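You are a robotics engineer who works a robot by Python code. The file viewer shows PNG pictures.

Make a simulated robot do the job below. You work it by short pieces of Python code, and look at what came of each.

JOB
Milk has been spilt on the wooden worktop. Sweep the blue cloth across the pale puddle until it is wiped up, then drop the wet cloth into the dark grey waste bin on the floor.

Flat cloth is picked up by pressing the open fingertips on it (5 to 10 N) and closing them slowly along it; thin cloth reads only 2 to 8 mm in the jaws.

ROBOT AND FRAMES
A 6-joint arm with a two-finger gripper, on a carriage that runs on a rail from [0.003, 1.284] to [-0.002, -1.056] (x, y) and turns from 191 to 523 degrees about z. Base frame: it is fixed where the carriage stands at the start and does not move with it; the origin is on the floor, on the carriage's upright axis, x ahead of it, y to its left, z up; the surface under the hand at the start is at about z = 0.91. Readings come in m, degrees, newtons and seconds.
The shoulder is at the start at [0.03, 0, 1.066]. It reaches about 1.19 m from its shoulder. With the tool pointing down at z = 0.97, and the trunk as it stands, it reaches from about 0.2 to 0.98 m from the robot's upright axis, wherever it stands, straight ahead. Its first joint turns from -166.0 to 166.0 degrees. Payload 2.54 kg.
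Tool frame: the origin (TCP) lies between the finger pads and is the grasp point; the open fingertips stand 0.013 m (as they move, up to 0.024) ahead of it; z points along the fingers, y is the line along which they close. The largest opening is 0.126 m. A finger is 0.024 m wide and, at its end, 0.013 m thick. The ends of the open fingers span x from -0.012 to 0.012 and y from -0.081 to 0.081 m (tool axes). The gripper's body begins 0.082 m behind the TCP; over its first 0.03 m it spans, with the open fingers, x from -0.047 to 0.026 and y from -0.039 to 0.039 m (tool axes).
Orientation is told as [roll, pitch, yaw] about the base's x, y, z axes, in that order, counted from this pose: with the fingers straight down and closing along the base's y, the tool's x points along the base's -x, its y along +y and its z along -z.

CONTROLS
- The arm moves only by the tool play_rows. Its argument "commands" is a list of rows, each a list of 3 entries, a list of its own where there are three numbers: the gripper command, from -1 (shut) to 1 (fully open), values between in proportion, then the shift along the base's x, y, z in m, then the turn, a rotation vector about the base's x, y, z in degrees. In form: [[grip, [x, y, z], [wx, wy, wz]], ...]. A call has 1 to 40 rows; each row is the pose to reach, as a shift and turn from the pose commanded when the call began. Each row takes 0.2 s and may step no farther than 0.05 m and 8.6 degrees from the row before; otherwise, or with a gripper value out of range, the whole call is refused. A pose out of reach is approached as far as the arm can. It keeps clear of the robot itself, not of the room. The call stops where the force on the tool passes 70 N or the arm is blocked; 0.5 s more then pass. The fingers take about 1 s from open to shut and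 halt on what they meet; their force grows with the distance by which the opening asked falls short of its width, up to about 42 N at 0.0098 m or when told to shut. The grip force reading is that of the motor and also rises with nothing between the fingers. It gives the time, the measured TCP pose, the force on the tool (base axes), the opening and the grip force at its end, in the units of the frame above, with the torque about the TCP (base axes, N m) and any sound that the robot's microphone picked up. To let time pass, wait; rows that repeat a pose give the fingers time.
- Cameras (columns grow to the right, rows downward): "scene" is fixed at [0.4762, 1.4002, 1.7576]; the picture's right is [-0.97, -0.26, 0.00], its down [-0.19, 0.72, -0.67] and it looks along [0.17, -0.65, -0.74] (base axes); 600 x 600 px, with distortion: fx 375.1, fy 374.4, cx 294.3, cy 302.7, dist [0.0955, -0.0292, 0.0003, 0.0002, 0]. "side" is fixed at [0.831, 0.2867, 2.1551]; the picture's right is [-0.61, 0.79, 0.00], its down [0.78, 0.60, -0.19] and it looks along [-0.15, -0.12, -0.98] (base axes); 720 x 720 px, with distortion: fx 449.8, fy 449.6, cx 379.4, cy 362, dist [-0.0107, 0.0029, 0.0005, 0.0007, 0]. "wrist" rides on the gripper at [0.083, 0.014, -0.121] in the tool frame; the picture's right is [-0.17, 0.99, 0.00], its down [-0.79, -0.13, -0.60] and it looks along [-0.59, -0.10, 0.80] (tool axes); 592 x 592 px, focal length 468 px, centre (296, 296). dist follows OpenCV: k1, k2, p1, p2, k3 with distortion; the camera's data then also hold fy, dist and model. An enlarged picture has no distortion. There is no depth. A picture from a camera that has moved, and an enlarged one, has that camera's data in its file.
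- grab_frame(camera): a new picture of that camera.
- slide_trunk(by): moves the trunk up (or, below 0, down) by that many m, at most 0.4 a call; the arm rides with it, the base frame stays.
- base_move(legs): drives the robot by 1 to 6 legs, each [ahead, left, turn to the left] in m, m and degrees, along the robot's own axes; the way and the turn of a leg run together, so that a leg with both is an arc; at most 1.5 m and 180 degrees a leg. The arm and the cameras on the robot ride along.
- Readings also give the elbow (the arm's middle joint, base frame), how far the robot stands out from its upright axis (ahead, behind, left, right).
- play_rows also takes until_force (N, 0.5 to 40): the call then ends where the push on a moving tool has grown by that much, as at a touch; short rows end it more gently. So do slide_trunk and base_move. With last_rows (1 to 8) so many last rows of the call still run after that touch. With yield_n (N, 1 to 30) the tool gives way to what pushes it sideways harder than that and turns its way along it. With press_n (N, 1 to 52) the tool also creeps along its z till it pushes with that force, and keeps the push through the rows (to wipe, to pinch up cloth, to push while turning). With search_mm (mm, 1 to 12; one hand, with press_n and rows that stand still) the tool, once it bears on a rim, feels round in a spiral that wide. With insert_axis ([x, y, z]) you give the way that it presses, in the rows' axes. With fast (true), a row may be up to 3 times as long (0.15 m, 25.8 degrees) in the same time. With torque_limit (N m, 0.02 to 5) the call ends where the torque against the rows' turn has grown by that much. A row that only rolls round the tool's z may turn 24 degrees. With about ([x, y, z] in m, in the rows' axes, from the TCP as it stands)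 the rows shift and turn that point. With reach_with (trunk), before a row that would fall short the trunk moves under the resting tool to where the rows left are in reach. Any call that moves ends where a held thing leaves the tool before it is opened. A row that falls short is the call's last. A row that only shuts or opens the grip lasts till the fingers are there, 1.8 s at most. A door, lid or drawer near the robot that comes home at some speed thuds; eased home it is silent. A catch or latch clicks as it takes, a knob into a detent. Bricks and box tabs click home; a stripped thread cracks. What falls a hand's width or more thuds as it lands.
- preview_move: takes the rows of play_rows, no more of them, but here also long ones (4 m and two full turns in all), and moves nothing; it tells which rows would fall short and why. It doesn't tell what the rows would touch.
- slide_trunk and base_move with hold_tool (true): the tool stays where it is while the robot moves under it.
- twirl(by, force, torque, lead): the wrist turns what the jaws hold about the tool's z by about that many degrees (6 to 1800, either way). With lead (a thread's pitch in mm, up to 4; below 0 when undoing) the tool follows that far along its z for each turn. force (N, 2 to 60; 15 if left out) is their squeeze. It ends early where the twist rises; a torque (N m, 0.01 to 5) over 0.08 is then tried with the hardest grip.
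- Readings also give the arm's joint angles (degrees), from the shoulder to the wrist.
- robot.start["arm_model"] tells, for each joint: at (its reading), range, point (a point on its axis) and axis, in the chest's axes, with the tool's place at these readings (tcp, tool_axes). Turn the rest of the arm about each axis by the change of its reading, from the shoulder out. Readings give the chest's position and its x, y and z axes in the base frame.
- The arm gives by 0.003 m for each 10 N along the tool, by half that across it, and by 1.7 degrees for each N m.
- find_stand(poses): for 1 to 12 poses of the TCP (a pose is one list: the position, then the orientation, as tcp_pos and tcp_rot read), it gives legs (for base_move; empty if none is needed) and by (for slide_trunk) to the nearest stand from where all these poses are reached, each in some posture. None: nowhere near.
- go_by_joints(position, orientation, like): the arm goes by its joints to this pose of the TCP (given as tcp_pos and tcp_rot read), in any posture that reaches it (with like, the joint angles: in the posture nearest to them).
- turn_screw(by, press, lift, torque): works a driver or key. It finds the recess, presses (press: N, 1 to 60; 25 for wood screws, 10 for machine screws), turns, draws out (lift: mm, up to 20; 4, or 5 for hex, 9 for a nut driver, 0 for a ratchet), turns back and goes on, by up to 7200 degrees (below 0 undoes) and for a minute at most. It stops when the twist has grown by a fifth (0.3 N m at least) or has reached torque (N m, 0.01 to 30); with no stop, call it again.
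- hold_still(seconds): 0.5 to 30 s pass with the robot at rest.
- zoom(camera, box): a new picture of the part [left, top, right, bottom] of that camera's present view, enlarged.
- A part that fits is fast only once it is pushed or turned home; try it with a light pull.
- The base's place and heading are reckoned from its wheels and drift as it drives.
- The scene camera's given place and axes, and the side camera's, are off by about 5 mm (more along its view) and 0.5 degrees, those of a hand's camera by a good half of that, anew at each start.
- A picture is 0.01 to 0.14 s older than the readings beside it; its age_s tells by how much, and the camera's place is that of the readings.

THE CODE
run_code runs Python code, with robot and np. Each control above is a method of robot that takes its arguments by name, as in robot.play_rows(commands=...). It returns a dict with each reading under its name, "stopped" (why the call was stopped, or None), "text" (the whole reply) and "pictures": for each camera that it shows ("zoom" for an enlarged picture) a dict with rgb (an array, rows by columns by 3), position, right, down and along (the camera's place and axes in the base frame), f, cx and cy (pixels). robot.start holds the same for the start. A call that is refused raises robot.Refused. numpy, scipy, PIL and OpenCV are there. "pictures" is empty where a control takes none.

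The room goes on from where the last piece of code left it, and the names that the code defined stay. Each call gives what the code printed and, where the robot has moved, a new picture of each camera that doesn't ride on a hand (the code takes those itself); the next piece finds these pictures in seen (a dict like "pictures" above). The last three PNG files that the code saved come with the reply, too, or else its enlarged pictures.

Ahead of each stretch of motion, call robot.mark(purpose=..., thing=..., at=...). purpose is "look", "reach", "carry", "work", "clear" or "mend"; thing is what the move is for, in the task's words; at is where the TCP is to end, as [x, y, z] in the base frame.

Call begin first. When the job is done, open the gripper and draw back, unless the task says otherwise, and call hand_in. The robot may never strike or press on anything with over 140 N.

Request:
begin()

```text
The code runs in /workdir/runs/start0.
time_s: 0.0
tcp_pos: [0.4572, -0.2576, 1.1209]
tcp_rot: [0.0, 0.0, 0.0]
wrist_force: [-0.2, 0.4, 0.0]
ft_torque: [0.0, -0.02, -0.01]
finger_gap: 0.1248
gripper_force: 0.1
joint angles: [31.0, 2.1, 0.0, 112.3, 0.0, 90.0, -31.0]
elbow: [0.0451, -0.0071, 1.5126]
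trunk travel left (down, up): [-0.287, 0.203]
robot x, y, heading: [-0.002, -0.0019, 0.2]
stands out: [0.509, 0.238, 1.515, 1.286]
chest position: [-0.0004, -0.0002, 1.0668]
chest axes: [[1.0, 0.0, 0.0], [0.0, 1.0, 0.0], [0.0, 0.0, 1.0]]
at 0 s; pictures: scene, side
```

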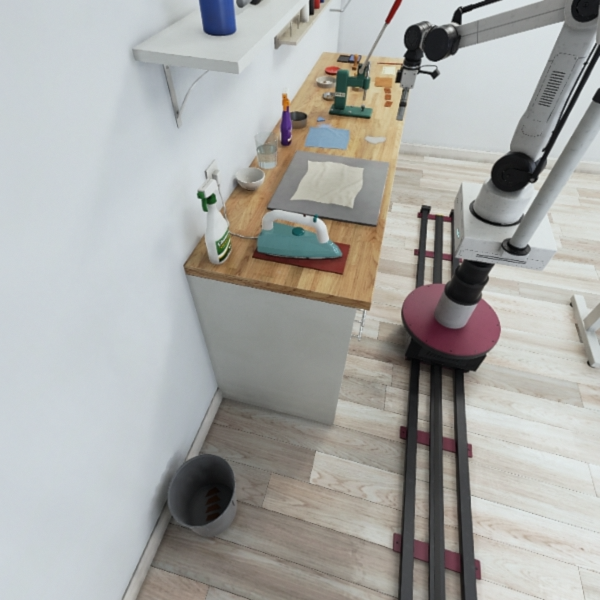

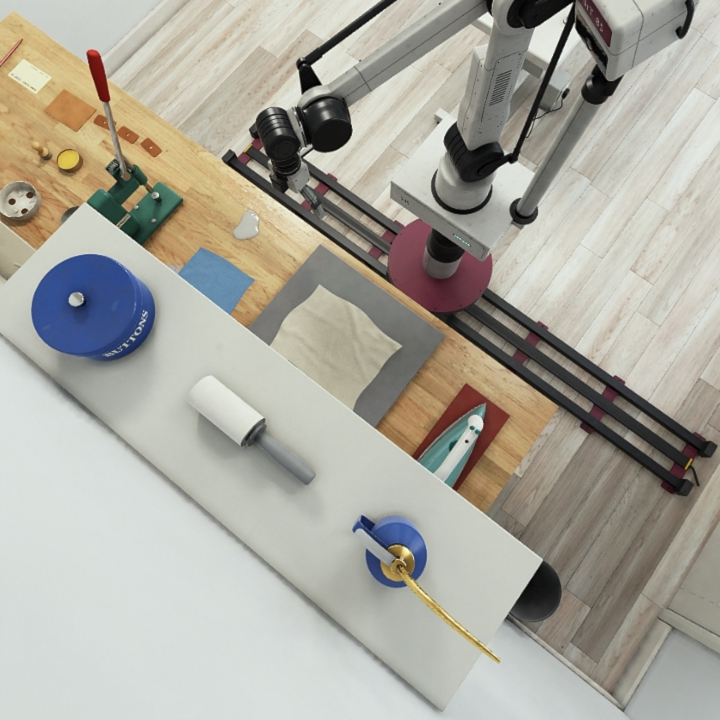

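```python
print(robot.start.keys())
print(robot.start['arm_model'])
from PIL import Image
def save(p,name): Image.fromarray(np.asarray(p['rgb']).astype('uint8')).save(name)
z1=robot.zoom(camera='scene',box=[260,70,420,230])
z2=robot.zoom(camera='side',box=[150,180,310,340])
w=robot.grab_frame(camera='wrist')
print(w['text'])
save(z1['pictures']['zoom'],'z1.png');save(z2['pictures']['zoom'],'z2.png');save(w['pictures']['wrist'],'w.png')
for k,p in [('z1',z1['pictures']['zoom']),('z2',z2['pictures']['zoom']),('w',w['pictures']['wrist'])]+list(robot.start['pictures'].items()):
    print(k,{a:b for a,b in p.items() if a!='rgb'},p['rgb'].shape)
```

```text
dict_keys(['stopped', 'text', 'time_s', 'tcp_pos', 'tcp_rot', 'wrist_force', 'ft_torque', 'finger_gap', 'gripper_force', 'joint angles', 'elbow', 'trunk travel left (down, up)', 'robot x, y, heading', 'stands out', 'chest position', 'chest axes', 'pictures', 'arm_model'])
{'at': [30.97, 2.11, 0.0, 112.34, 0.0, 90.0, -30.97], 'range': [[-164.0, 164.0], [-52.0, 84.0], [0.0, 0.0], [28.0, 167.0], [-164.0, 164.0], [-115.0, 115.0], [-172.0, 172.0]], 'point': [[0.03, 0.0, -0.178], [0.03, 0.0, 0.0], [0.0342, -0.0025, 0.1341], [0.0441, -0.0085, 0.4469], [0.3715, -0.2049, 0.29], [0.4573, -0.2564, 0.29], [0.4573, -0.2564, 0.225]], 'axis': [[0.0, 0.0, -1.0], [0.0, 0.0, 0.0], [0.0, 0.0, 0.0], [0.0, 0.0, 0.0], [0.8575, -0.5146, 0.0], [0.5146, 0.8575, -0.0001], [0.0, -0.0001, -1.0]], 'slides': [False, False, False, False, False, False, False], 'tcp': [0.4573, -0.2564, 0.0543], 'tool_axes': [[-1.0, 0.0, 0.0], [0.0, 1.0, -0.0001], [0.0, -0.0001, -1.0]]}
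taken
z1 {'position': array([0.4762, 1.4002, 1.7576]), 'right': array([-0.966 , -0.2585,  0.    ]), 'down': array([-0.1923,  0.7185, -0.6685]), 'along': array([ 0.1728, -0.6457, -0.7437]), 'f': 1422.6, 'cx': 129.4, 'cy': 865.0, 'age_s': 0.068} (600, 600, 3)
z2 {'position': array([0.831 , 0.2867, 2.1551]), 'right': array([-0.609 ,  0.7932,  0.    ]), 'down': array([ 0.7782,  0.5975, -0.1932]), 'along': array([-0.1533, -0.1177, -0.9811]), 'f': 2008.0, 'cx': 1030.0, 'cy': 817.8, 'age_s': 0.092} (720, 720, 3)
w {'position': array([ 0.3746, -0.2419,  1.2414]), 'right': array([ 0.1661,  0.9861, -0.0011]), 'down': array([ 0.7908, -0.1326,  0.5975]), 'along': array([ 0.5891, -0.1001, -0.8019]), 'f': 468.0, 'cx': 296.0, 'cy': 296.0, 'age_s': 0.038} (592, 592, 3)
scene {'position': array([0.4762, 1.4002, 1.7576]), 'right': array([-0.966 , -0.2585,  0.    ]), 'down': array([-0.1923,  0.7185, -0.6685]), 'along': array([ 0.1728, -0.6457, -0.7437]), 'f': 375.1, 'cx': 294.3, 'cy': 302.7, 'fy': 374.4, 'dist': array([ 0.0955, -0.0292,  0.0003,  0.0002,  0.    ]), 'model': 'radial', 'age_s': 0.068} (600, 600, 3)
wrist {'position': array([ 0.3746, -0.2419,  1.2414]), 'right': array([ 0.1661,  0.9861, -0.0011]), 'down': array([ 0.7908, -0.1326,  0.5975]), 'along': array([ 0.5891, -0.1001, -0.8019]), 'f': 468.0, 'cx': 296.0, 'cy': 296.0, 'age_s': 0.038} (592, 592, 3)
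side {'position': array([0.831 , 0.2867, 2.1551]), 'right': array([-0.609 ,  0.7932,  0.    ]), 'down': array([ 0.7782,  0.5975, -0.1932]), 'along': array([-0.1533, -0.1177, -0.9811]), 'f': 449.8, 'cx': 379.4, 'cy': 362.0, 'fy': 449.6, 'dist': array([-0.0107,  0.0029,  0.0005,  0.0007,  0.    ]), 'model': 'radial', 'age_s': 0.092} (720, 720, 3)
at 0 s; pictures: z1.png, z2.png, w.png
```

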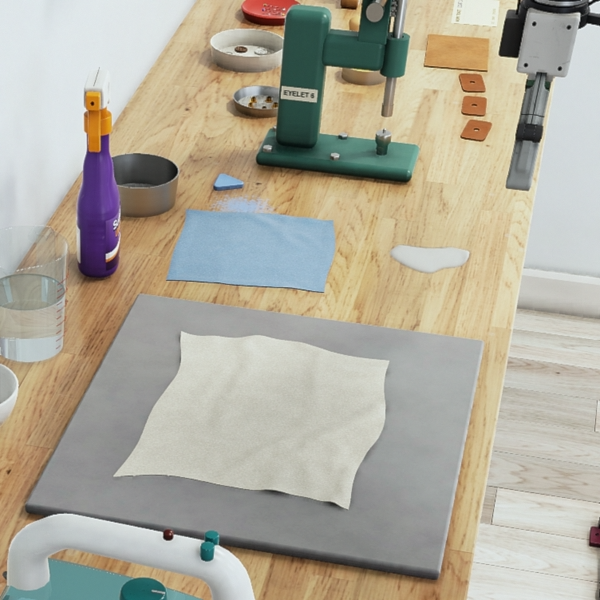

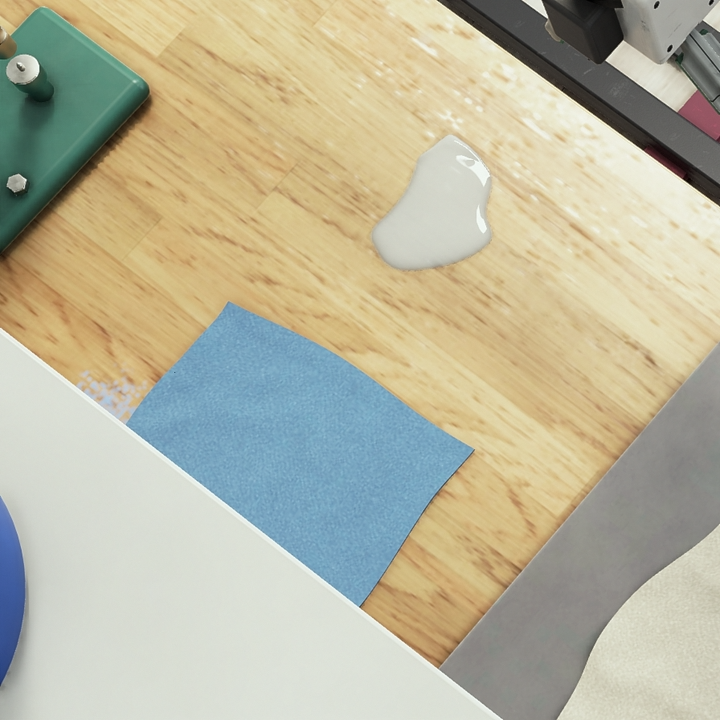

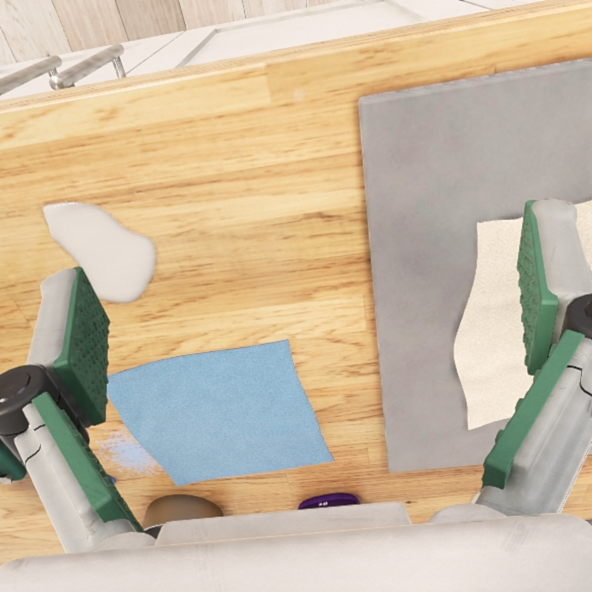

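```python
import cv2
def ray(p,uv):
    u,v=uv
    if 'dist' in p:
        K=np.array([[p['f'],0,p['cx']],[0,p.get('fy',p['f']),p['cy']],[0,0,1]])
        x,y=cv2.undistortPoints(np.array([[[u,v]]],float),K,np.array(p['dist']))[0,0]
    else:
        x,y=(u-p['cx'])/p['f'],(v-p['cy'])/p['f']
    d=np.array(p['along'])+x*np.array(p['right'])+y*np.array(p['down'])
    return np.array(p['position']),d/np.linalg.norm(d)
def onz(p,uv,z):
    o,d=ray(p,uv); return o+d*(z-o[2])/d[2]
def tri(*obs):
    A=np.zeros((3,3));b=np.zeros(3);R=[ray(*o) for o in obs]
    for o,d in R:
        M=np.eye(3)-np.outer(d,d);A+=M;b+=M@o
    x=np.linalg.solve(A,b)
    return x,[np.linalg.norm(np.cross(x-o,d)) for o,d in R]
def proj(p,X):
    X=np.array(X,float)-np.array(p['position'])
    c=np.array([X@p['right'],X@p['down'],X@p['along']])
    if 'dist' in p:
        K=np.array([[p['f'],0,p['cx']],[0,p.get('fy',p['f']),p['cy']],[0,0,1]])
        return cv2.projectPoints(c[None],np.zeros(3),np.zeros(3),K,np.array(p['dist']))[0].ravel()
    return np.array([p['cx']+p['f']*c[0]/c[2],p['cy']+p['f']*c[1]/c[2]])
np.set_printoptions(precision=4,suppress=True)
Z1=z1['pictures']['zoom'];Z2=z2['pictures']['zoom'];W0=w['pictures']['wrist']
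SC=robot.start['pictures']['scene'];SD=robot.start['pictures']['side']
print('cloth near +y',tri((Z1,(324,292)),(Z2,(474,451)),(W0,(288,339))))
print('cloth near -y',tri((Z1,(334,222)),(Z2,(229,301)),(W0,(106,377))))
print('cloth far +y',tri((Z1,(167,279)),(W0,(333,460))))
print('cloth far -y',tri((Z1,(187,209)),(W0,(178,485))))
print('mat corner',tri((Z1,(483,341)),(W0,(361,99))))
for z in (0.90,0.91):
  print(z)
  for n,p,l in [('Z1 cloth',Z1,[(324,292),(334,222),(167,279),(187,209)]),('Z2 cloth',Z2,[(474,451),(229,301)]),('W cloth',W0,[(288,339),(106,377),(333,460),(178,485)]),
   ('Z2 pud',Z2,[(450,135),(490,175),(492,237),(450,263),(400,269),(372,237),(410,190),(420,157)]),('W pud',W0,[(44,206),(90,204),(155,245),(130,302),(95,290)]),('Z1 pud',Z1,[(390,252),(430,272),(470,255),(430,247)]),
   ('edge',Z2,[(437,0),(720,207)]),('mat',Z2,[(720,345),(440,668)]),('press',Z2,[(150,92),(0,255)]),('chalk',Z1,[(228,185),(222,203),(268,205)]),('bottle',Z1,[(98,272)]),('tin',Z1,[(145,210)])]:
    print(n,[onz(p,uv,z)[:2].round(3).tolist() for uv in l])
b1=robot.zoom(camera='scene',box=[140,430,270,560]);b2=robot.zoom(camera='side',box=[470,520,600,650])
B1=b1['pictures']['zoom'];B2=b2['pictures']['zoom']
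save(B1,'b1.png');save(B2,'b2.png')
```

```text
cloth near +y (array([ 0.6707, -0.2983,  0.92  ]), [np.float64(0.014082237513927696), np.float64(0.005641516414520537), np.float64(0.009465641815286295)])
cloth near -y (array([ 0.6905, -0.49  ,  0.9218]), [np.float64(0.014337430316377091), np.float64(0.006037404521031135), np.float64(0.010786806866363616)])
cloth far +y (array([ 0.8735, -0.2832,  0.9169]), [np.float64(0.01010923615312658), np.float64(0.010109236153126765)])
cloth far -y (array([ 0.8969, -0.4853,  0.9157]), [np.float64(0.01062824281778708), np.float64(0.010628242817787454)])
mat corner (array([ 0.4701, -0.2157,  0.929 ]), [np.float64(0.012388916655346768), np.float64(0.012388916655346796)])
0.9
Z1 cloth [[0.69, -0.354], [0.711, -0.557], [0.891, -0.337], [0.914, -0.545]]
Z2 cloth [[0.663, -0.306], [0.682, -0.506]]
W cloth [[0.676, -0.301], [0.697, -0.498], [0.881, -0.281], [0.903, -0.487]]
Z2 pud [[0.499, -0.467], [0.505, -0.426], [0.539, -0.396], [0.571, -0.406], [0.595, -0.43], [0.588, -0.46], [0.547, -0.462], [0.524, -0.473]]
W pud [[0.504, -0.468], [0.509, -0.431], [0.553, -0.393], [0.607, -0.436], [0.589, -0.462]]
Z1 pud [[0.624, -0.487], [0.566, -0.444], [0.521, -0.506], [0.575, -0.515]]
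edge [[0.427, -0.541], [0.428, -0.287]]
mat [[0.506, -0.224], [0.789, -0.227]]
press [[0.6, -0.652], [0.751, -0.65]]
chalk [[0.876, -0.636], [0.871, -0.576], [0.808, -0.586]]
bottle [[0.982, -0.332]]
tin [[0.97, -0.527]]
0.91
Z1 cloth [[0.687, -0.334], [0.708, -0.534], [0.886, -0.316], [0.909, -0.522]]
Z2 cloth [[0.664, -0.301], [0.683, -0.499]]
W cloth [[0.667, -0.299], [0.687, -0.49], [0.866, -0.28], [0.887, -0.48]]
Z2 pud [[0.502, -0.461], [0.508, -0.421], [0.541, -0.39], [0.573, -0.4], [0.596, -0.424], [0.59, -0.454], [0.549, -0.456], [0.526, -0.467]]
W pud [[0.5, -0.461], [0.505, -0.425], [0.548, -0.388], [0.6, -0.43], [0.583, -0.456]]
Z1 pud [[0.623, -0.465], [0.565, -0.422], [0.521, -0.483], [0.574, -0.493]]
edge [[0.43, -0.535], [0.431, -0.283]]
mat [[0.508, -0.22], [0.789, -0.222]]
press [[0.602, -0.644], [0.752, -0.643]]
chalk [[0.871, -0.612], [0.867, -0.553], [0.804, -0.563]]
bottle [[0.976, -0.312]]
tin [[0.964, -0.504]]
at 0 s; pictures: b1.png, b2.png
```

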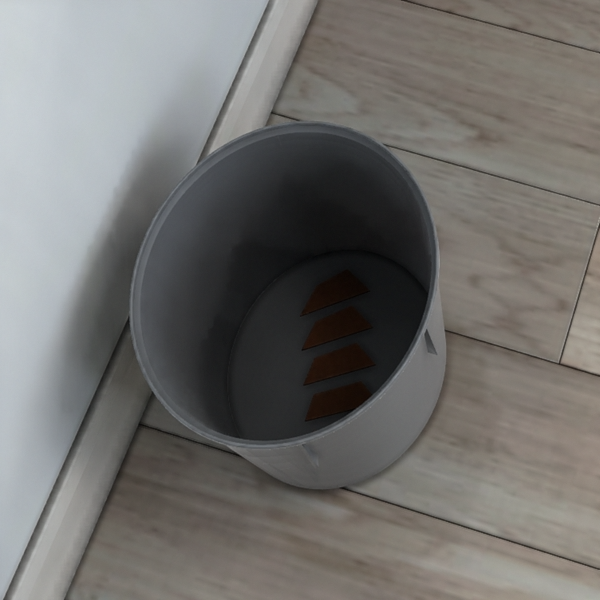

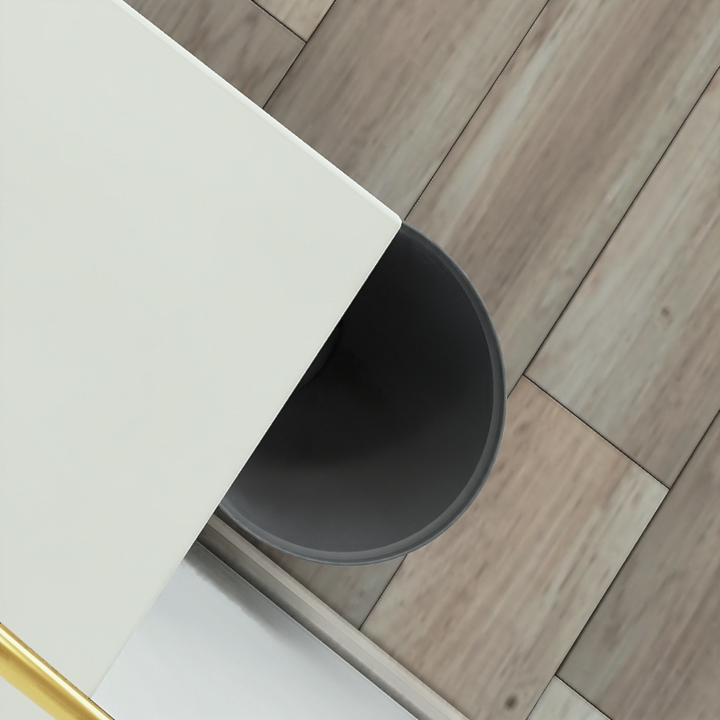

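```python
def circ(P):
    P=np.array(P)[:,:2];A=np.c_[2*P,np.ones(len(P))];s=np.linalg.lstsq(A,(P**2).sum(1),rcond=None)[0]
    r=np.sqrt(s[2]+s[0]**2+s[1]**2);return s[:2],round(r,4),np.std(np.linalg.norm(P-s[:2],axis=1)).round(4)
r1=[(300,121),(370,139),(415,185),(439,260),(425,332),(385,392),(330,429),(265,446),(200,432),(150,386),(130,315),(145,240),(190,172),(240,136)]
r2=[(403,221),(455,260),(492,320),(507,400),(492,470),(455,523),(405,555),(345,566),(280,552),(220,509)]
for z in (0.2,0.25,0.28,0.3,0.33,0.36,0.4):
    print(z,circ([onz(B1,u,z) for u in r1]),circ([onz(B2,u,z) for u in r2]))
print('bottom',circ([onz(B1,u,0.0) for u in [(446,360),(435,410),(400,459),(350,486),(310,489),(275,477)]]))
print('inner bottom',circ([onz(B1,u,0.005) for u in [(340,250),(400,265),(280,276),(240,325),(226,385),(237,430)]]))
print('shelf corner',tri((SC,(238,63)),(SD,(542,560))))
print('shelf back corner',tri((SC,(133,49)),(SD,(442,712))))
print('worktop corner',tri((SC,(370,303)),(SD,(558,404))), onz(SD,(558,404),0.91),onz(SC,(184,266),0.91))
print('press handle top',tri((SC,(399,0)),(SD,(94,52))))
print('shelf other corner',onz(SD,(85,203),1.55))
for pose in ([0.78,-0.39,0.925,0,0,0],[0.5,-0.43,0.925,0,0,0],[0.78,-0.39,0.925,0,0,90],[0.93,0.93,0.5,0,0,0],[0.93,0.93,0.55,0,-30,0],[0.93,0.93,0.7,0,0,0]):
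    print(pose,robot.find_stand(poses=[pose])['text'])
```

```text
0.2 (array([0.9318, 1.0552]), np.float64(0.1254), np.float64(0.0013)) (array([0.8942, 1.1064]), np.float64(0.1244), np.float64(0.0003))
0.25 (array([0.9172, 1.0662]), np.float64(0.1214), np.float64(0.0013)) (array([0.8926, 1.0855]), np.float64(0.1212), np.float64(0.0003))
0.28 (array([0.9084, 1.0729]), np.float64(0.119), np.float64(0.0013)) (array([0.8916, 1.0729]), np.float64(0.1193), np.float64(0.0003))
0.3 (array([0.9025, 1.0773]), np.float64(0.1174), np.float64(0.0012)) (array([0.891 , 1.0645]), np.float64(0.118), np.float64(0.0003))
0.33 (array([0.8938, 1.084 ]), np.float64(0.1149), np.float64(0.0012)) (array([0.89  , 1.0519]), np.float64(0.1161), np.float64(0.0003))
0.36 (array([0.885 , 1.0906]), np.float64(0.1125), np.float64(0.0012)) (array([0.8891, 1.0394]), np.float64(0.1142), np.float64(0.0003))
0.4 (array([0.8733, 1.0995]), np.float64(0.1093), np.float64(0.0012)) (array([0.8878, 1.0226]), np.float64(0.1117), np.float64(0.0003))
bottom (array([0.9116, 1.0704]), np.float64(0.0965), np.float64(0.0003))
inner bottom (array([0.9154, 1.0684]), np.float64(0.0958), np.float64(0.0004))
shelf corner (array([0.8168, 0.5572, 1.4939]), [np.float64(0.005027816906775243), np.float64(0.0050278169067752634)])
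shelf back corner (array([1.0521, 0.558 , 1.4958]), [np.float64(0.005830311548851955), np.float64(0.005830311548852217)])
worktop corner (array([0.4412, 0.6036, 0.9126]), [np.float64(0.011120136473895497), np.float64(0.011120136473895498)]) [0.429  0.6024 0.91  ] [1.0671 0.6007 0.91  ]
press handle top (array([ 0.5694, -0.6407,  1.3948]), [np.float64(0.011624192538349034), np.float64(0.011624192538349003)])
shelf other corner [ 0.8117 -0.2793  1.55  ]
[0.78, -0.39, 0.925, 0, 0, 0] legs: [[-0.0005, -0.2271, 0.0]]
by: 0.0
[0.5, -0.43, 0.925, 0, 0, 0] legs: []
by: 0.0
[0.78, -0.39, 0.925, 0, 0, 90] legs: [[-0.0005, -0.2271, 0.0]]
by: 0.0
[0.93, 0.93, 0.5, 0, 0, 0] legs: [[0.002, 0.8979, 0.0]]
by: -0.2
[0.93, 0.93, 0.55, 0, -30, 0] legs: [[0.0018, 0.8229, 0.0]]
by: -0.2
[0.93, 0.93, 0.7, 0, 0, 0] legs: [[0.0018, 0.8229, 0.0]]
by: -0.1
at 0 s; pictures: scene, side
```

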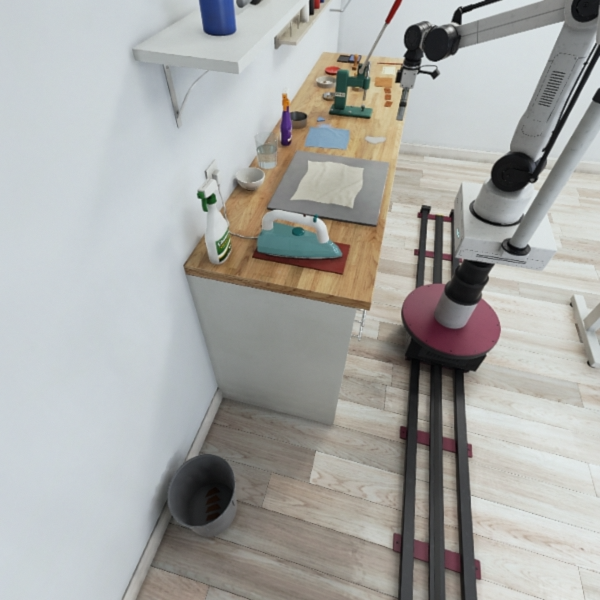

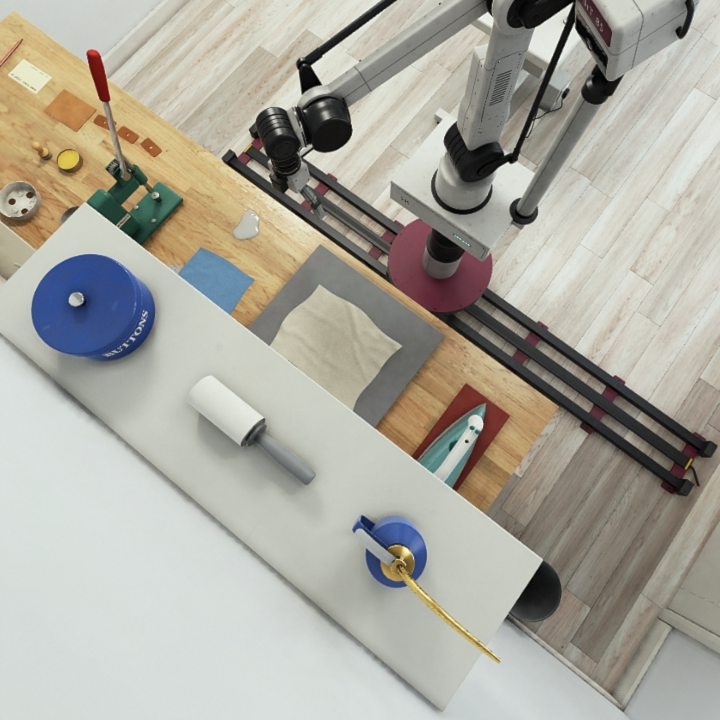

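```python
P0=np.array(robot.start['tcp_pos'])
def ease(n): 
    t=np.arange(1,n+1)/n; return t*t*(3-2*t)
def bez(ctrl,s):
    c=[np.array(p,float) for p in ctrl]
    while len(c)>1: c=[a*(1-s)+b*s for a,b in zip(c[:-1],c[1:])]
    return c[0]
G=np.array([0.772,-0.390,0.955])
rows=[[float(1+(0.2-1)*s),(bez([P0,[G[0],G[1],1.09],G],s)-P0).tolist(),[0,0,float(5.7*s)]] for s in ease(14)]
print(np.linalg.norm(np.diff([[0,0,0]]+[r[1] for r in rows],axis=0),axis=1))
print(robot.preview_move(commands=rows+[[0,(np.array(p)-P0).tolist(),[0,0,5.7]] for p in ([0.772,-0.39,0.92],[0.5,-0.44,0.92])])['text'])
for z in (0.35,0.4,0.45):
    print(z,robot.find_stand(poses=[[0.9,1.072,z,0,0,0]])['text'])
h1=robot.zoom(camera='scene',box=[320,0,460,140]);h2=robot.zoom(camera='side',box=[40,30,280,270])
H1=h1['pictures']['zoom'];H2=h2['pictures']['zoom']
o,d=ray(SD,(94,52)); print('handle top if y=-0.69',o+d*(-0.69-o[1])/d[1])
```

```text
[0.0099 0.0271 0.0394 0.0467 0.0493 0.0478 0.0435 0.0375 0.0313 0.0257
 0.0209 0.0162 0.0108 0.0039]
every row is in reach
0.35 legs: None
by: None
0.4 legs: None
by: None
0.45 legs: [[0.002, 0.8979, 0.0]]
by: -0.2
handle top if y=-0.69 [ 0.5453 -0.69    1.3615]
at 0 s; pictures: scene, side, 018_zoom.png, 019_zoom.png
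```

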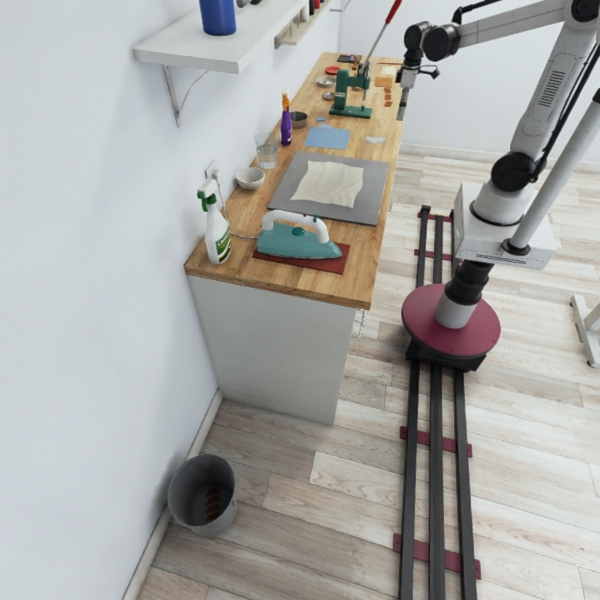

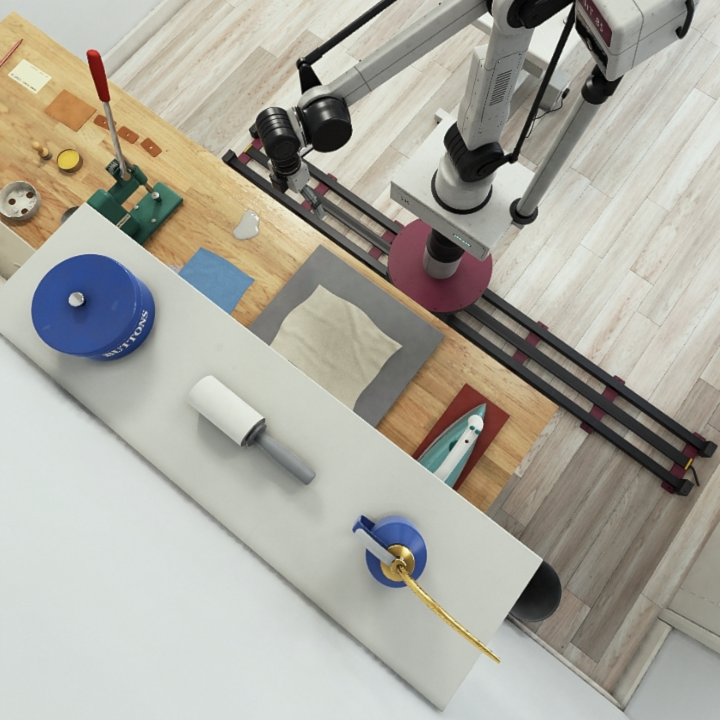

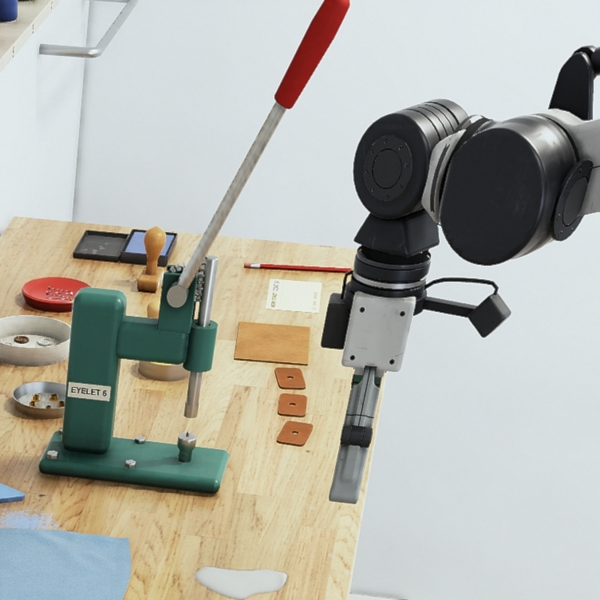

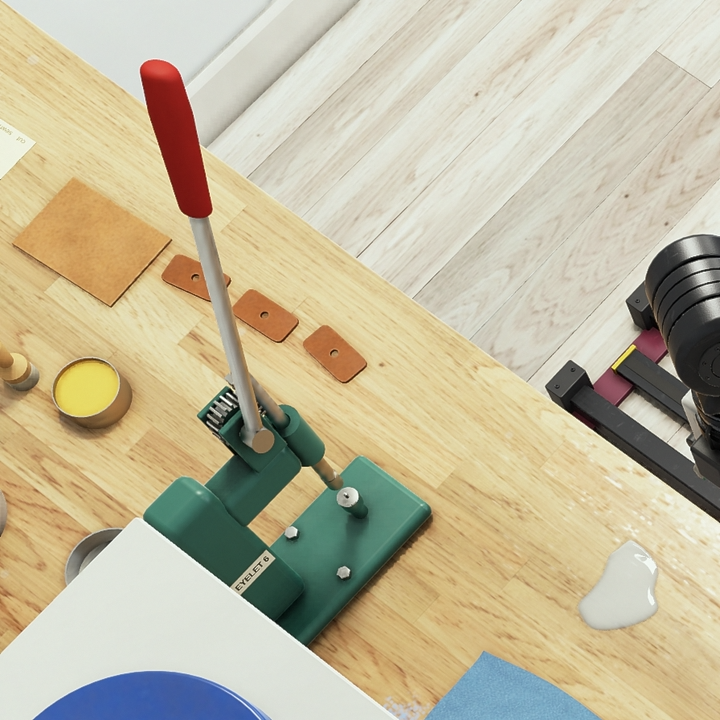

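```python
def rd(r):
    print({k:r.get(k) for k in ('stopped','time_s','tcp_pos','tcp_rot','wrist_force','finger_gap','gripper_force')})
G=np.array([0.772,-0.390,0.950]);g0=0.2
rows=[[float(1+(g0-1)*s),(bez([P0,[G[0],G[1],1.09],G],s)-P0).tolist(),[0,0,float(5.7*s)]] for s in ease(15)]
robot.mark(purpose='reach',thing='blue cloth',at=[0.772,-0.390,0.932])
r=robot.play_rows(commands=rows);print(r['text'])
W1=robot.grab_frame(camera='wrist')['pictures']['wrist'];save(W1,'w.png')
```

```text
time_s: 3.5
tcp_pos: [0.7718, -0.3882, 0.9485]
tcp_rot: [-0.1, 0.0, 5.6]
wrist_force: [0.8, -0.1, -0.5]
ft_torque: [0.0, 0.0, -0.01]
finger_gap: 0.0752
gripper_force: 0.0
joint angles: [27.6, 52.4, 0.0, 111.9, 0.0, 90.0, -33.4]
elbow: [0.3417, -0.1621, 1.3399]
joints allow a turn about the tool's z of: [200.0, -130.0]
trunk travel left (down, up): [-0.287, 0.203]
robot x, y, heading: [-0.002, -0.0019, 0.2]
stands out: [0.823, 0.238, 1.515, 1.286]
chest position: [-0.0004, -0.0002, 1.0668]
chest axes: [[1.0, 0.0, 0.0], [0.0, 1.0, 0.0], [0.0, 0.0, 1.0]]
at 4 s; pictures: scene, side, w.png
```

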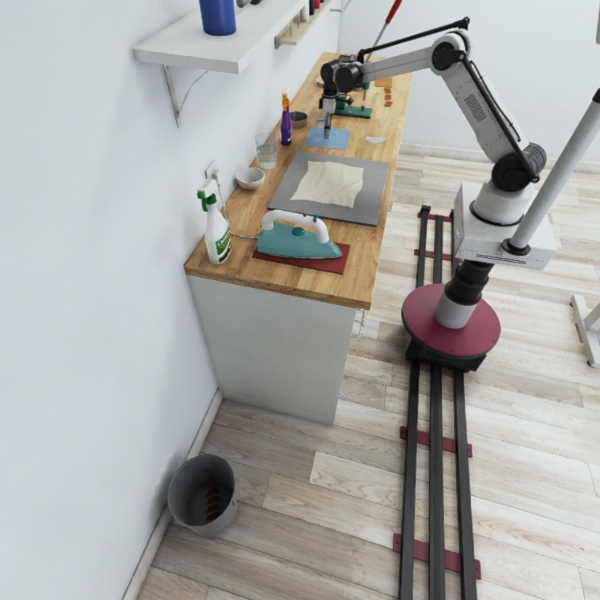

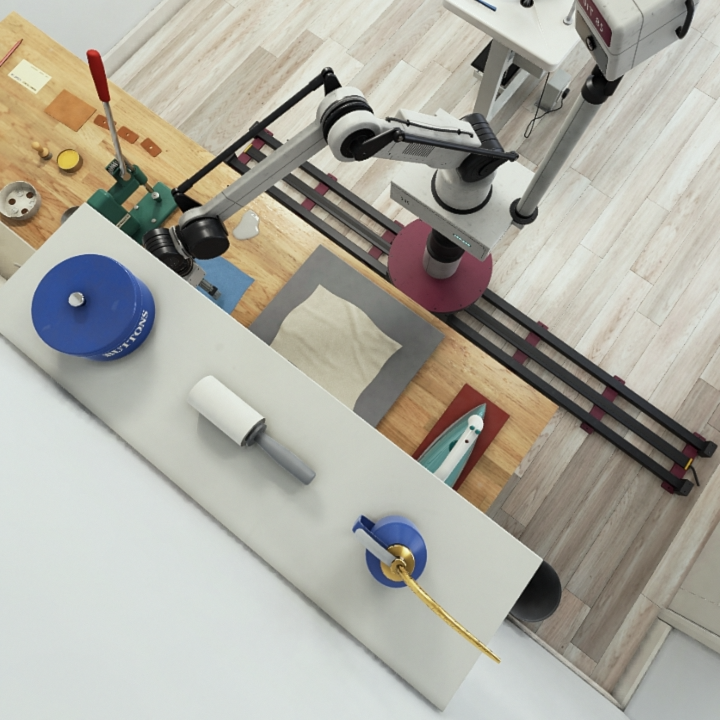

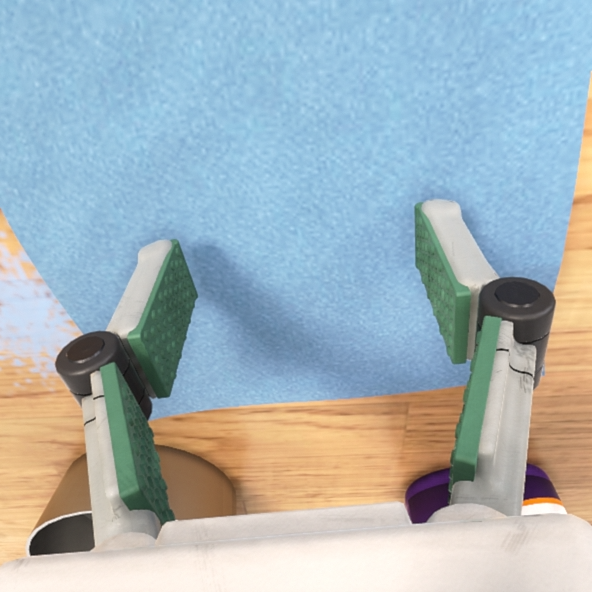

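```python
robot.mark(purpose='reach',thing='blue cloth',at=[0.772,-0.389,0.932])
r=robot.play_rows(commands=[[g0,[0,0,-0.004*i],[0,0,0]] for i in range(1,9)],until_force=3);rd(r);print(r['text'][:300])
if r['stopped'] and r['tcp_pos'][2]<0.945:
    robot.mark(purpose='work',thing='blue cloth',at=list(r['tcp_pos']))
    gs=[g0]*2+list(np.linspace(g0,-0.8,14)[1:])+[-1,-1,-1]
    r=robot.play_rows(commands=[[float(g),[0,0,0],[0,0,0]] for g in gs],press_n=7);print(r['text'])
W2=robot.grab_frame(camera='wrist')['pictures']['wrist'];save(W2,'w.png')
Z1b=robot.zoom(camera='scene',box=[290,80,400,190])['pictures']['zoom'];save(Z1b,'z1.png')
Z2b=robot.zoom(camera='side',box=[150,180,310,340])['pictures']['zoom'];save(Z2b,'z2.png')
```

```text
{'stopped': "stopped in row 7: the force on the tool changed by as much as was asked; the commanded pose now lies on the row's line, as far along as the tool got", 'time_s': 5.3, 'tcp_pos': [0.7716, -0.3887, 0.9341], 'tcp_rot': [-0.1, -0.1, 5.7], 'wrist_force': [-0.1, -0.1, 2.0], 'finger_gap': 0.0743, 'gripper_force': 0.0}
time_s: 5.3
tcp_pos: [0.7716, -0.3887, 0.9341]
tcp_rot: [-0.1, -0.1, 5.7]
wrist_force: [-0.1, -0.1, 2.0]
ft_torque: [-0.01, -0.01, -0.04]
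finger_gap: 0.0743
gripper_force: 0.0
joint angles: [27.6, 53.3, 0.0, 113.5, 0.0, 90.0, -33.4]
elbow: [0.3459, -0.168, 1.335]
joints allow a turn about the tool's
time_s: 35.1
tcp_pos: [0.7718, -0.3885, 0.9346]
tcp_rot: [0.0, -0.2, 5.7]
wrist_force: [-0.8, 0.1, 8.6]
mean force: [0.38, 0.06, 7.08]
ft_torque: [0.02, 0.01, 0.02]
finger_gap: 0.0026
gripper_force: 41.8
joint angles: [27.7, 53.3, 0.0, 113.5, 0.1, 89.9, -33.4]
elbow: [0.3459, -0.168, 1.335]
joints allow a turn about the tool's z of: [200.0, -130.0]
trunk travel left (down, up): [-0.287, 0.203]
robot x, y, heading: [-0.002, -0.0019, 0.2]
stands out: [0.822, 0.237, 1.515, 1.286]
chest position: [-0.0008, 0.0001, 1.0668]
chest axes: [[1.0, 0.0001, 0.0004], [-0.0001, 1.0, -0.0003], [-0.0004, 0.0003, 1.0]]
at 35 s; pictures: scene, side, w.png, z1.png, z2.png
```

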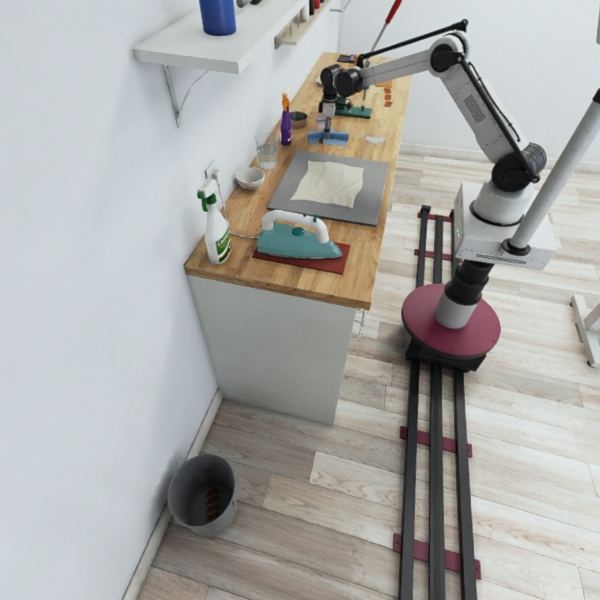

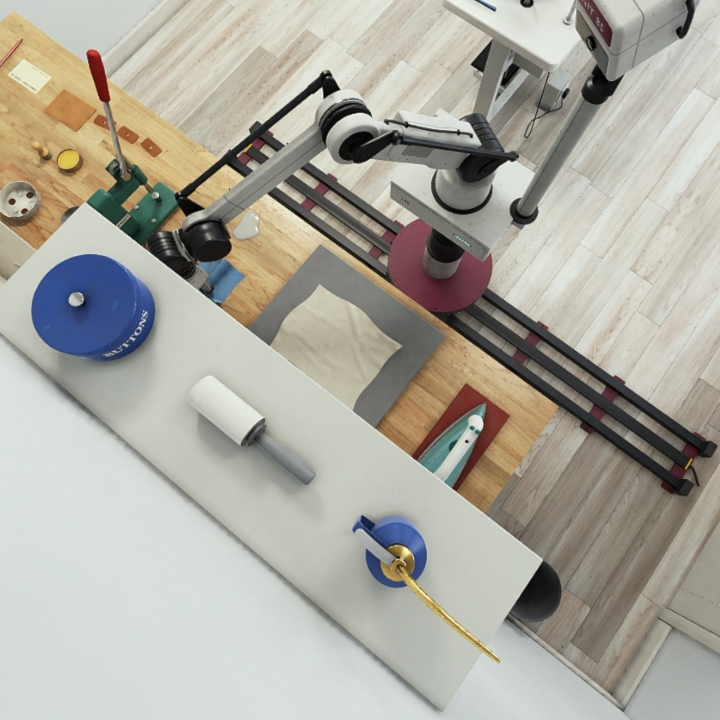

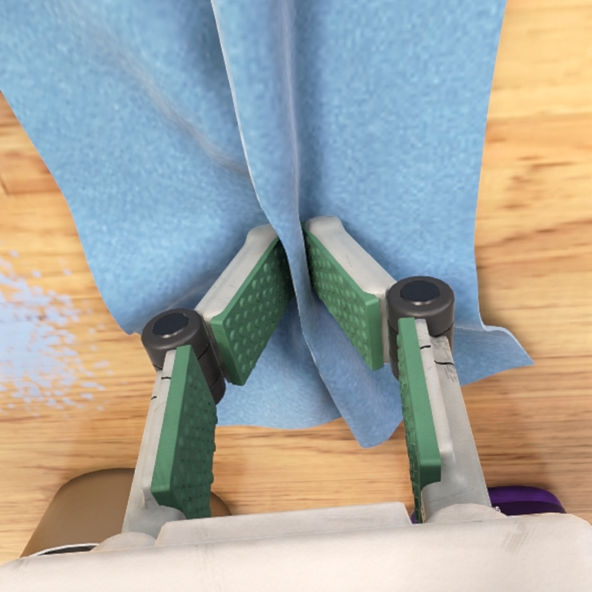

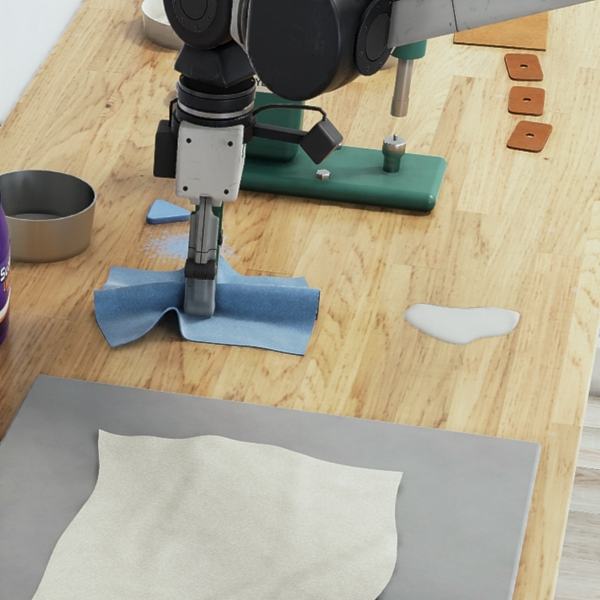

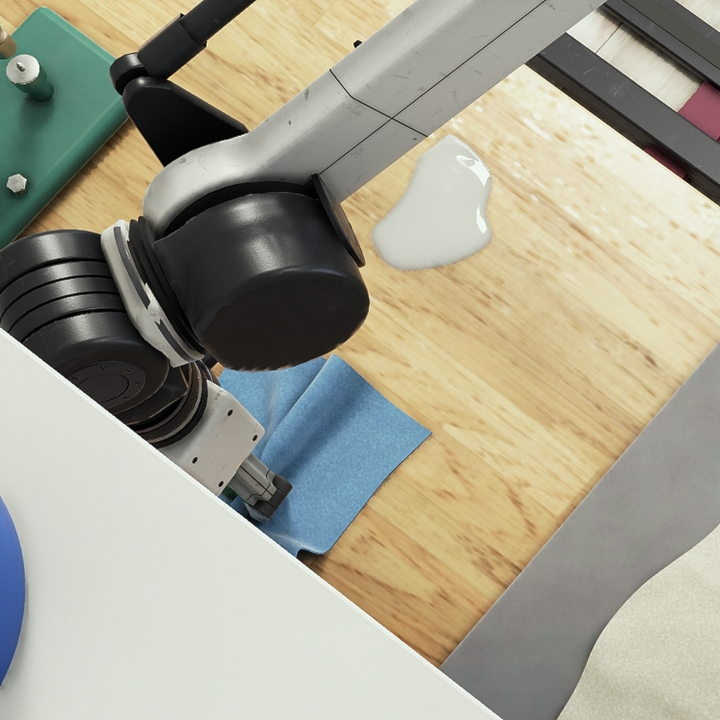

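```python
P=np.array(r['tcp_pos']);T=np.array([0.565,-0.428,P[2]])
rows=[[-1,(bez([P,[0.68,-0.418,P[2]],T],s)-P).tolist(),[0,0,0]] for s in ease(18)]
robot.mark(purpose='work',thing='milk puddle, wiped with the blue cloth',at=T.tolist())
r=robot.play_rows(commands=rows,press_n=4);print(r['text'])
def look():
    global W,A,B
    W=robot.grab_frame(camera='wrist')['pictures']['wrist'];save(W,'w.png')
    A=robot.zoom(camera='scene',box=[310,85,420,195])['pictures']['zoom'];save(A,'z1.png')
    B=robot.zoom(camera='side',box=[170,150,330,310])['pictures']['zoom'];save(B,'z2.png')
look()
```

```text
time_s: 39.1
tcp_pos: [0.5666, -0.4268, 0.9345]
tcp_rot: [0.0, -0.3, 5.7]
wrist_force: [1.7, -0.1, 3.7]
ft_torque: [-0.02, -0.07, 0.03]
finger_gap: 0.0026
gripper_force: 40.8
joint angles: [38.6, 36.1, 0.0, 128.7, 0.2, 89.8, -44.4]
elbow: [0.2385, -0.1636, 1.4301]
joints allow a turn about the tool's z of: [210.0, -120.0]
trunk travel left (down, up): [-0.287, 0.203]
robot x, y, heading: [-0.002, -0.0019, 0.2]
stands out: [0.619, 0.238, 1.515, 1.286]
chest position: [-0.0005, -0.0001, 1.0668]
chest axes: [[1.0, 0.0, 0.0001], [0.0, 1.0, -0.0001], [-0.0001, 0.0001, 1.0]]
at 39 s; pictures: scene, side, w.png, z1.png, z2.png
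```

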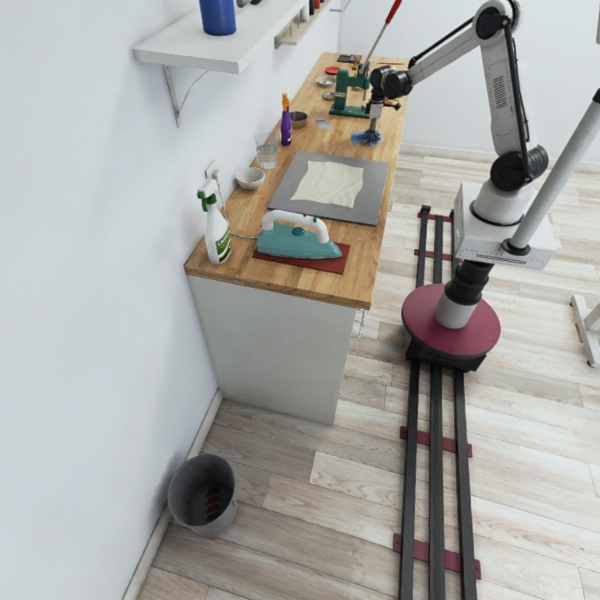

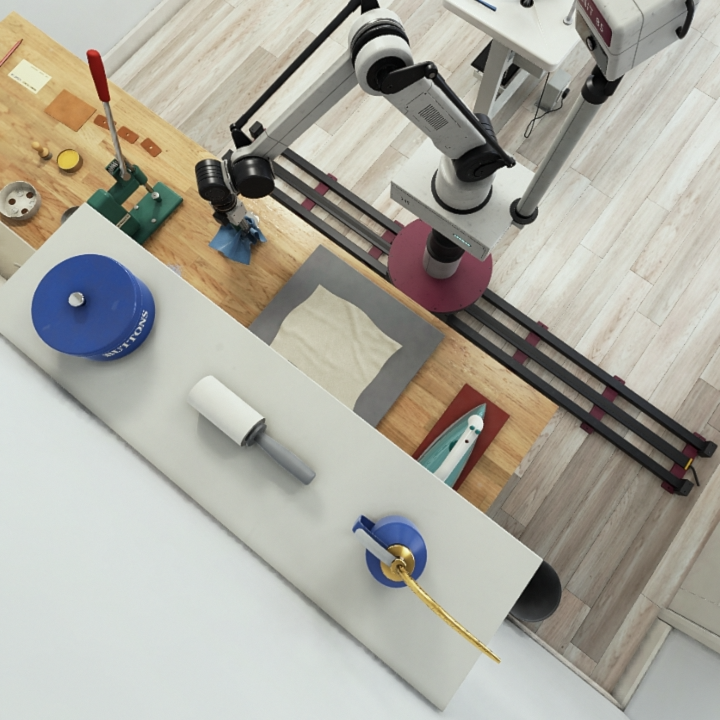

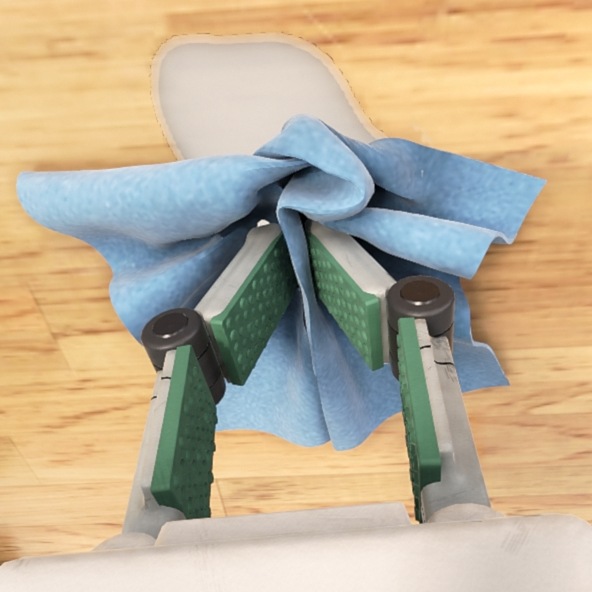

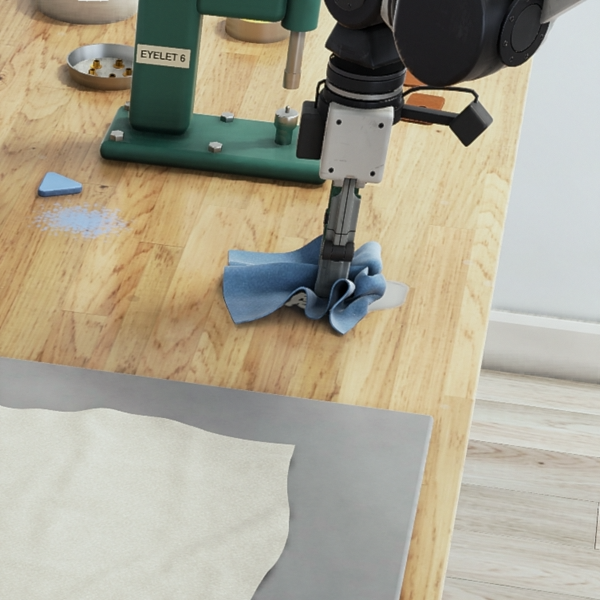

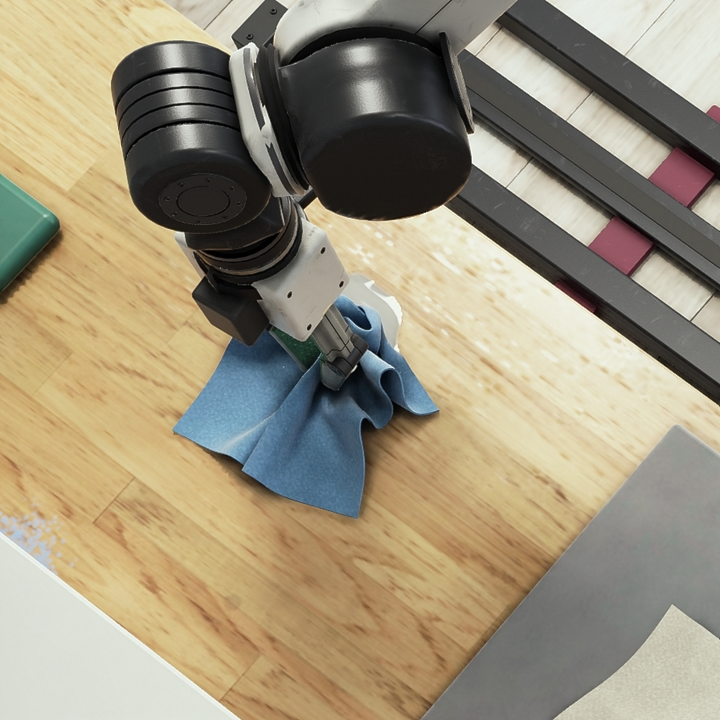

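```python
from scipy.interpolate import CubicSpline
def spline_rows(P,pts,step,g=-1):
    Q=np.array([P[:2]]+pts);d=np.r_[0,np.cumsum(np.linalg.norm(np.diff(Q,axis=0),axis=1))]
    cs=CubicSpline(d,Q,bc_type='natural');D=cs(np.linspace(0,d[-1],500))
    L=np.r_[0,np.cumsum(np.linalg.norm(np.diff(D,axis=0),axis=1))]
    n=min(40,int(L[-1]/step)+3);v=np.ones(n);v[[0,-1]]=0.35;v[[1,-2]]=0.75
    s=np.cumsum(v)/v.sum()*L[-1]
    X=np.c_[np.interp(s,L,D[:,0]),np.interp(s,L,D[:,1])]
    print('len',L[-1].round(3),'rows',n,'range',X.min(0),X.max(0))
    return [[g,[float(x-P[0]),float(y-P[1]),0],[0,0,0]] for x,y in X]
print([onz(W,u,0.911)[:2] for u in [(160,45),(300,35),(380,135),(180,158)]])
P=np.array(r['tcp_pos'])
pts=[[0.525,-0.449],[0.488,-0.456],[0.472,-0.438],[0.49,-0.419],[0.55,-0.410],[0.61,-0.418],[0.665,-0.432]]
rows=spline_rows(P,pts,0.009)
robot.mark(purpose='work',thing='milk puddle, wiped with the blue cloth',at=pts[-1]+[float(P[2])])
r=robot.play_rows(commands=rows,press_n=4);rd(r)
look()
```

```text
[array([ 0.5013, -0.4601]), array([ 0.5014, -0.4219]), array([ 0.5297, -0.3992]), array([ 0.5328, -0.4614])]
len 0.318 rows 38 range [ 0.4726 -0.4576] [ 0.665  -0.4093]
{'stopped': None, 'time_s': 47.2, 'tcp_pos': [0.6621, -0.433, 0.9331], 'tcp_rot': [0.1, -0.1, 5.7], 'wrist_force': [-3.3, 0.4, 5.8], 'finger_gap': 0.0026, 'gripper_force': 42.0}
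at 47 s; pictures: scene, side, w.png, z1.png, z2.png
```

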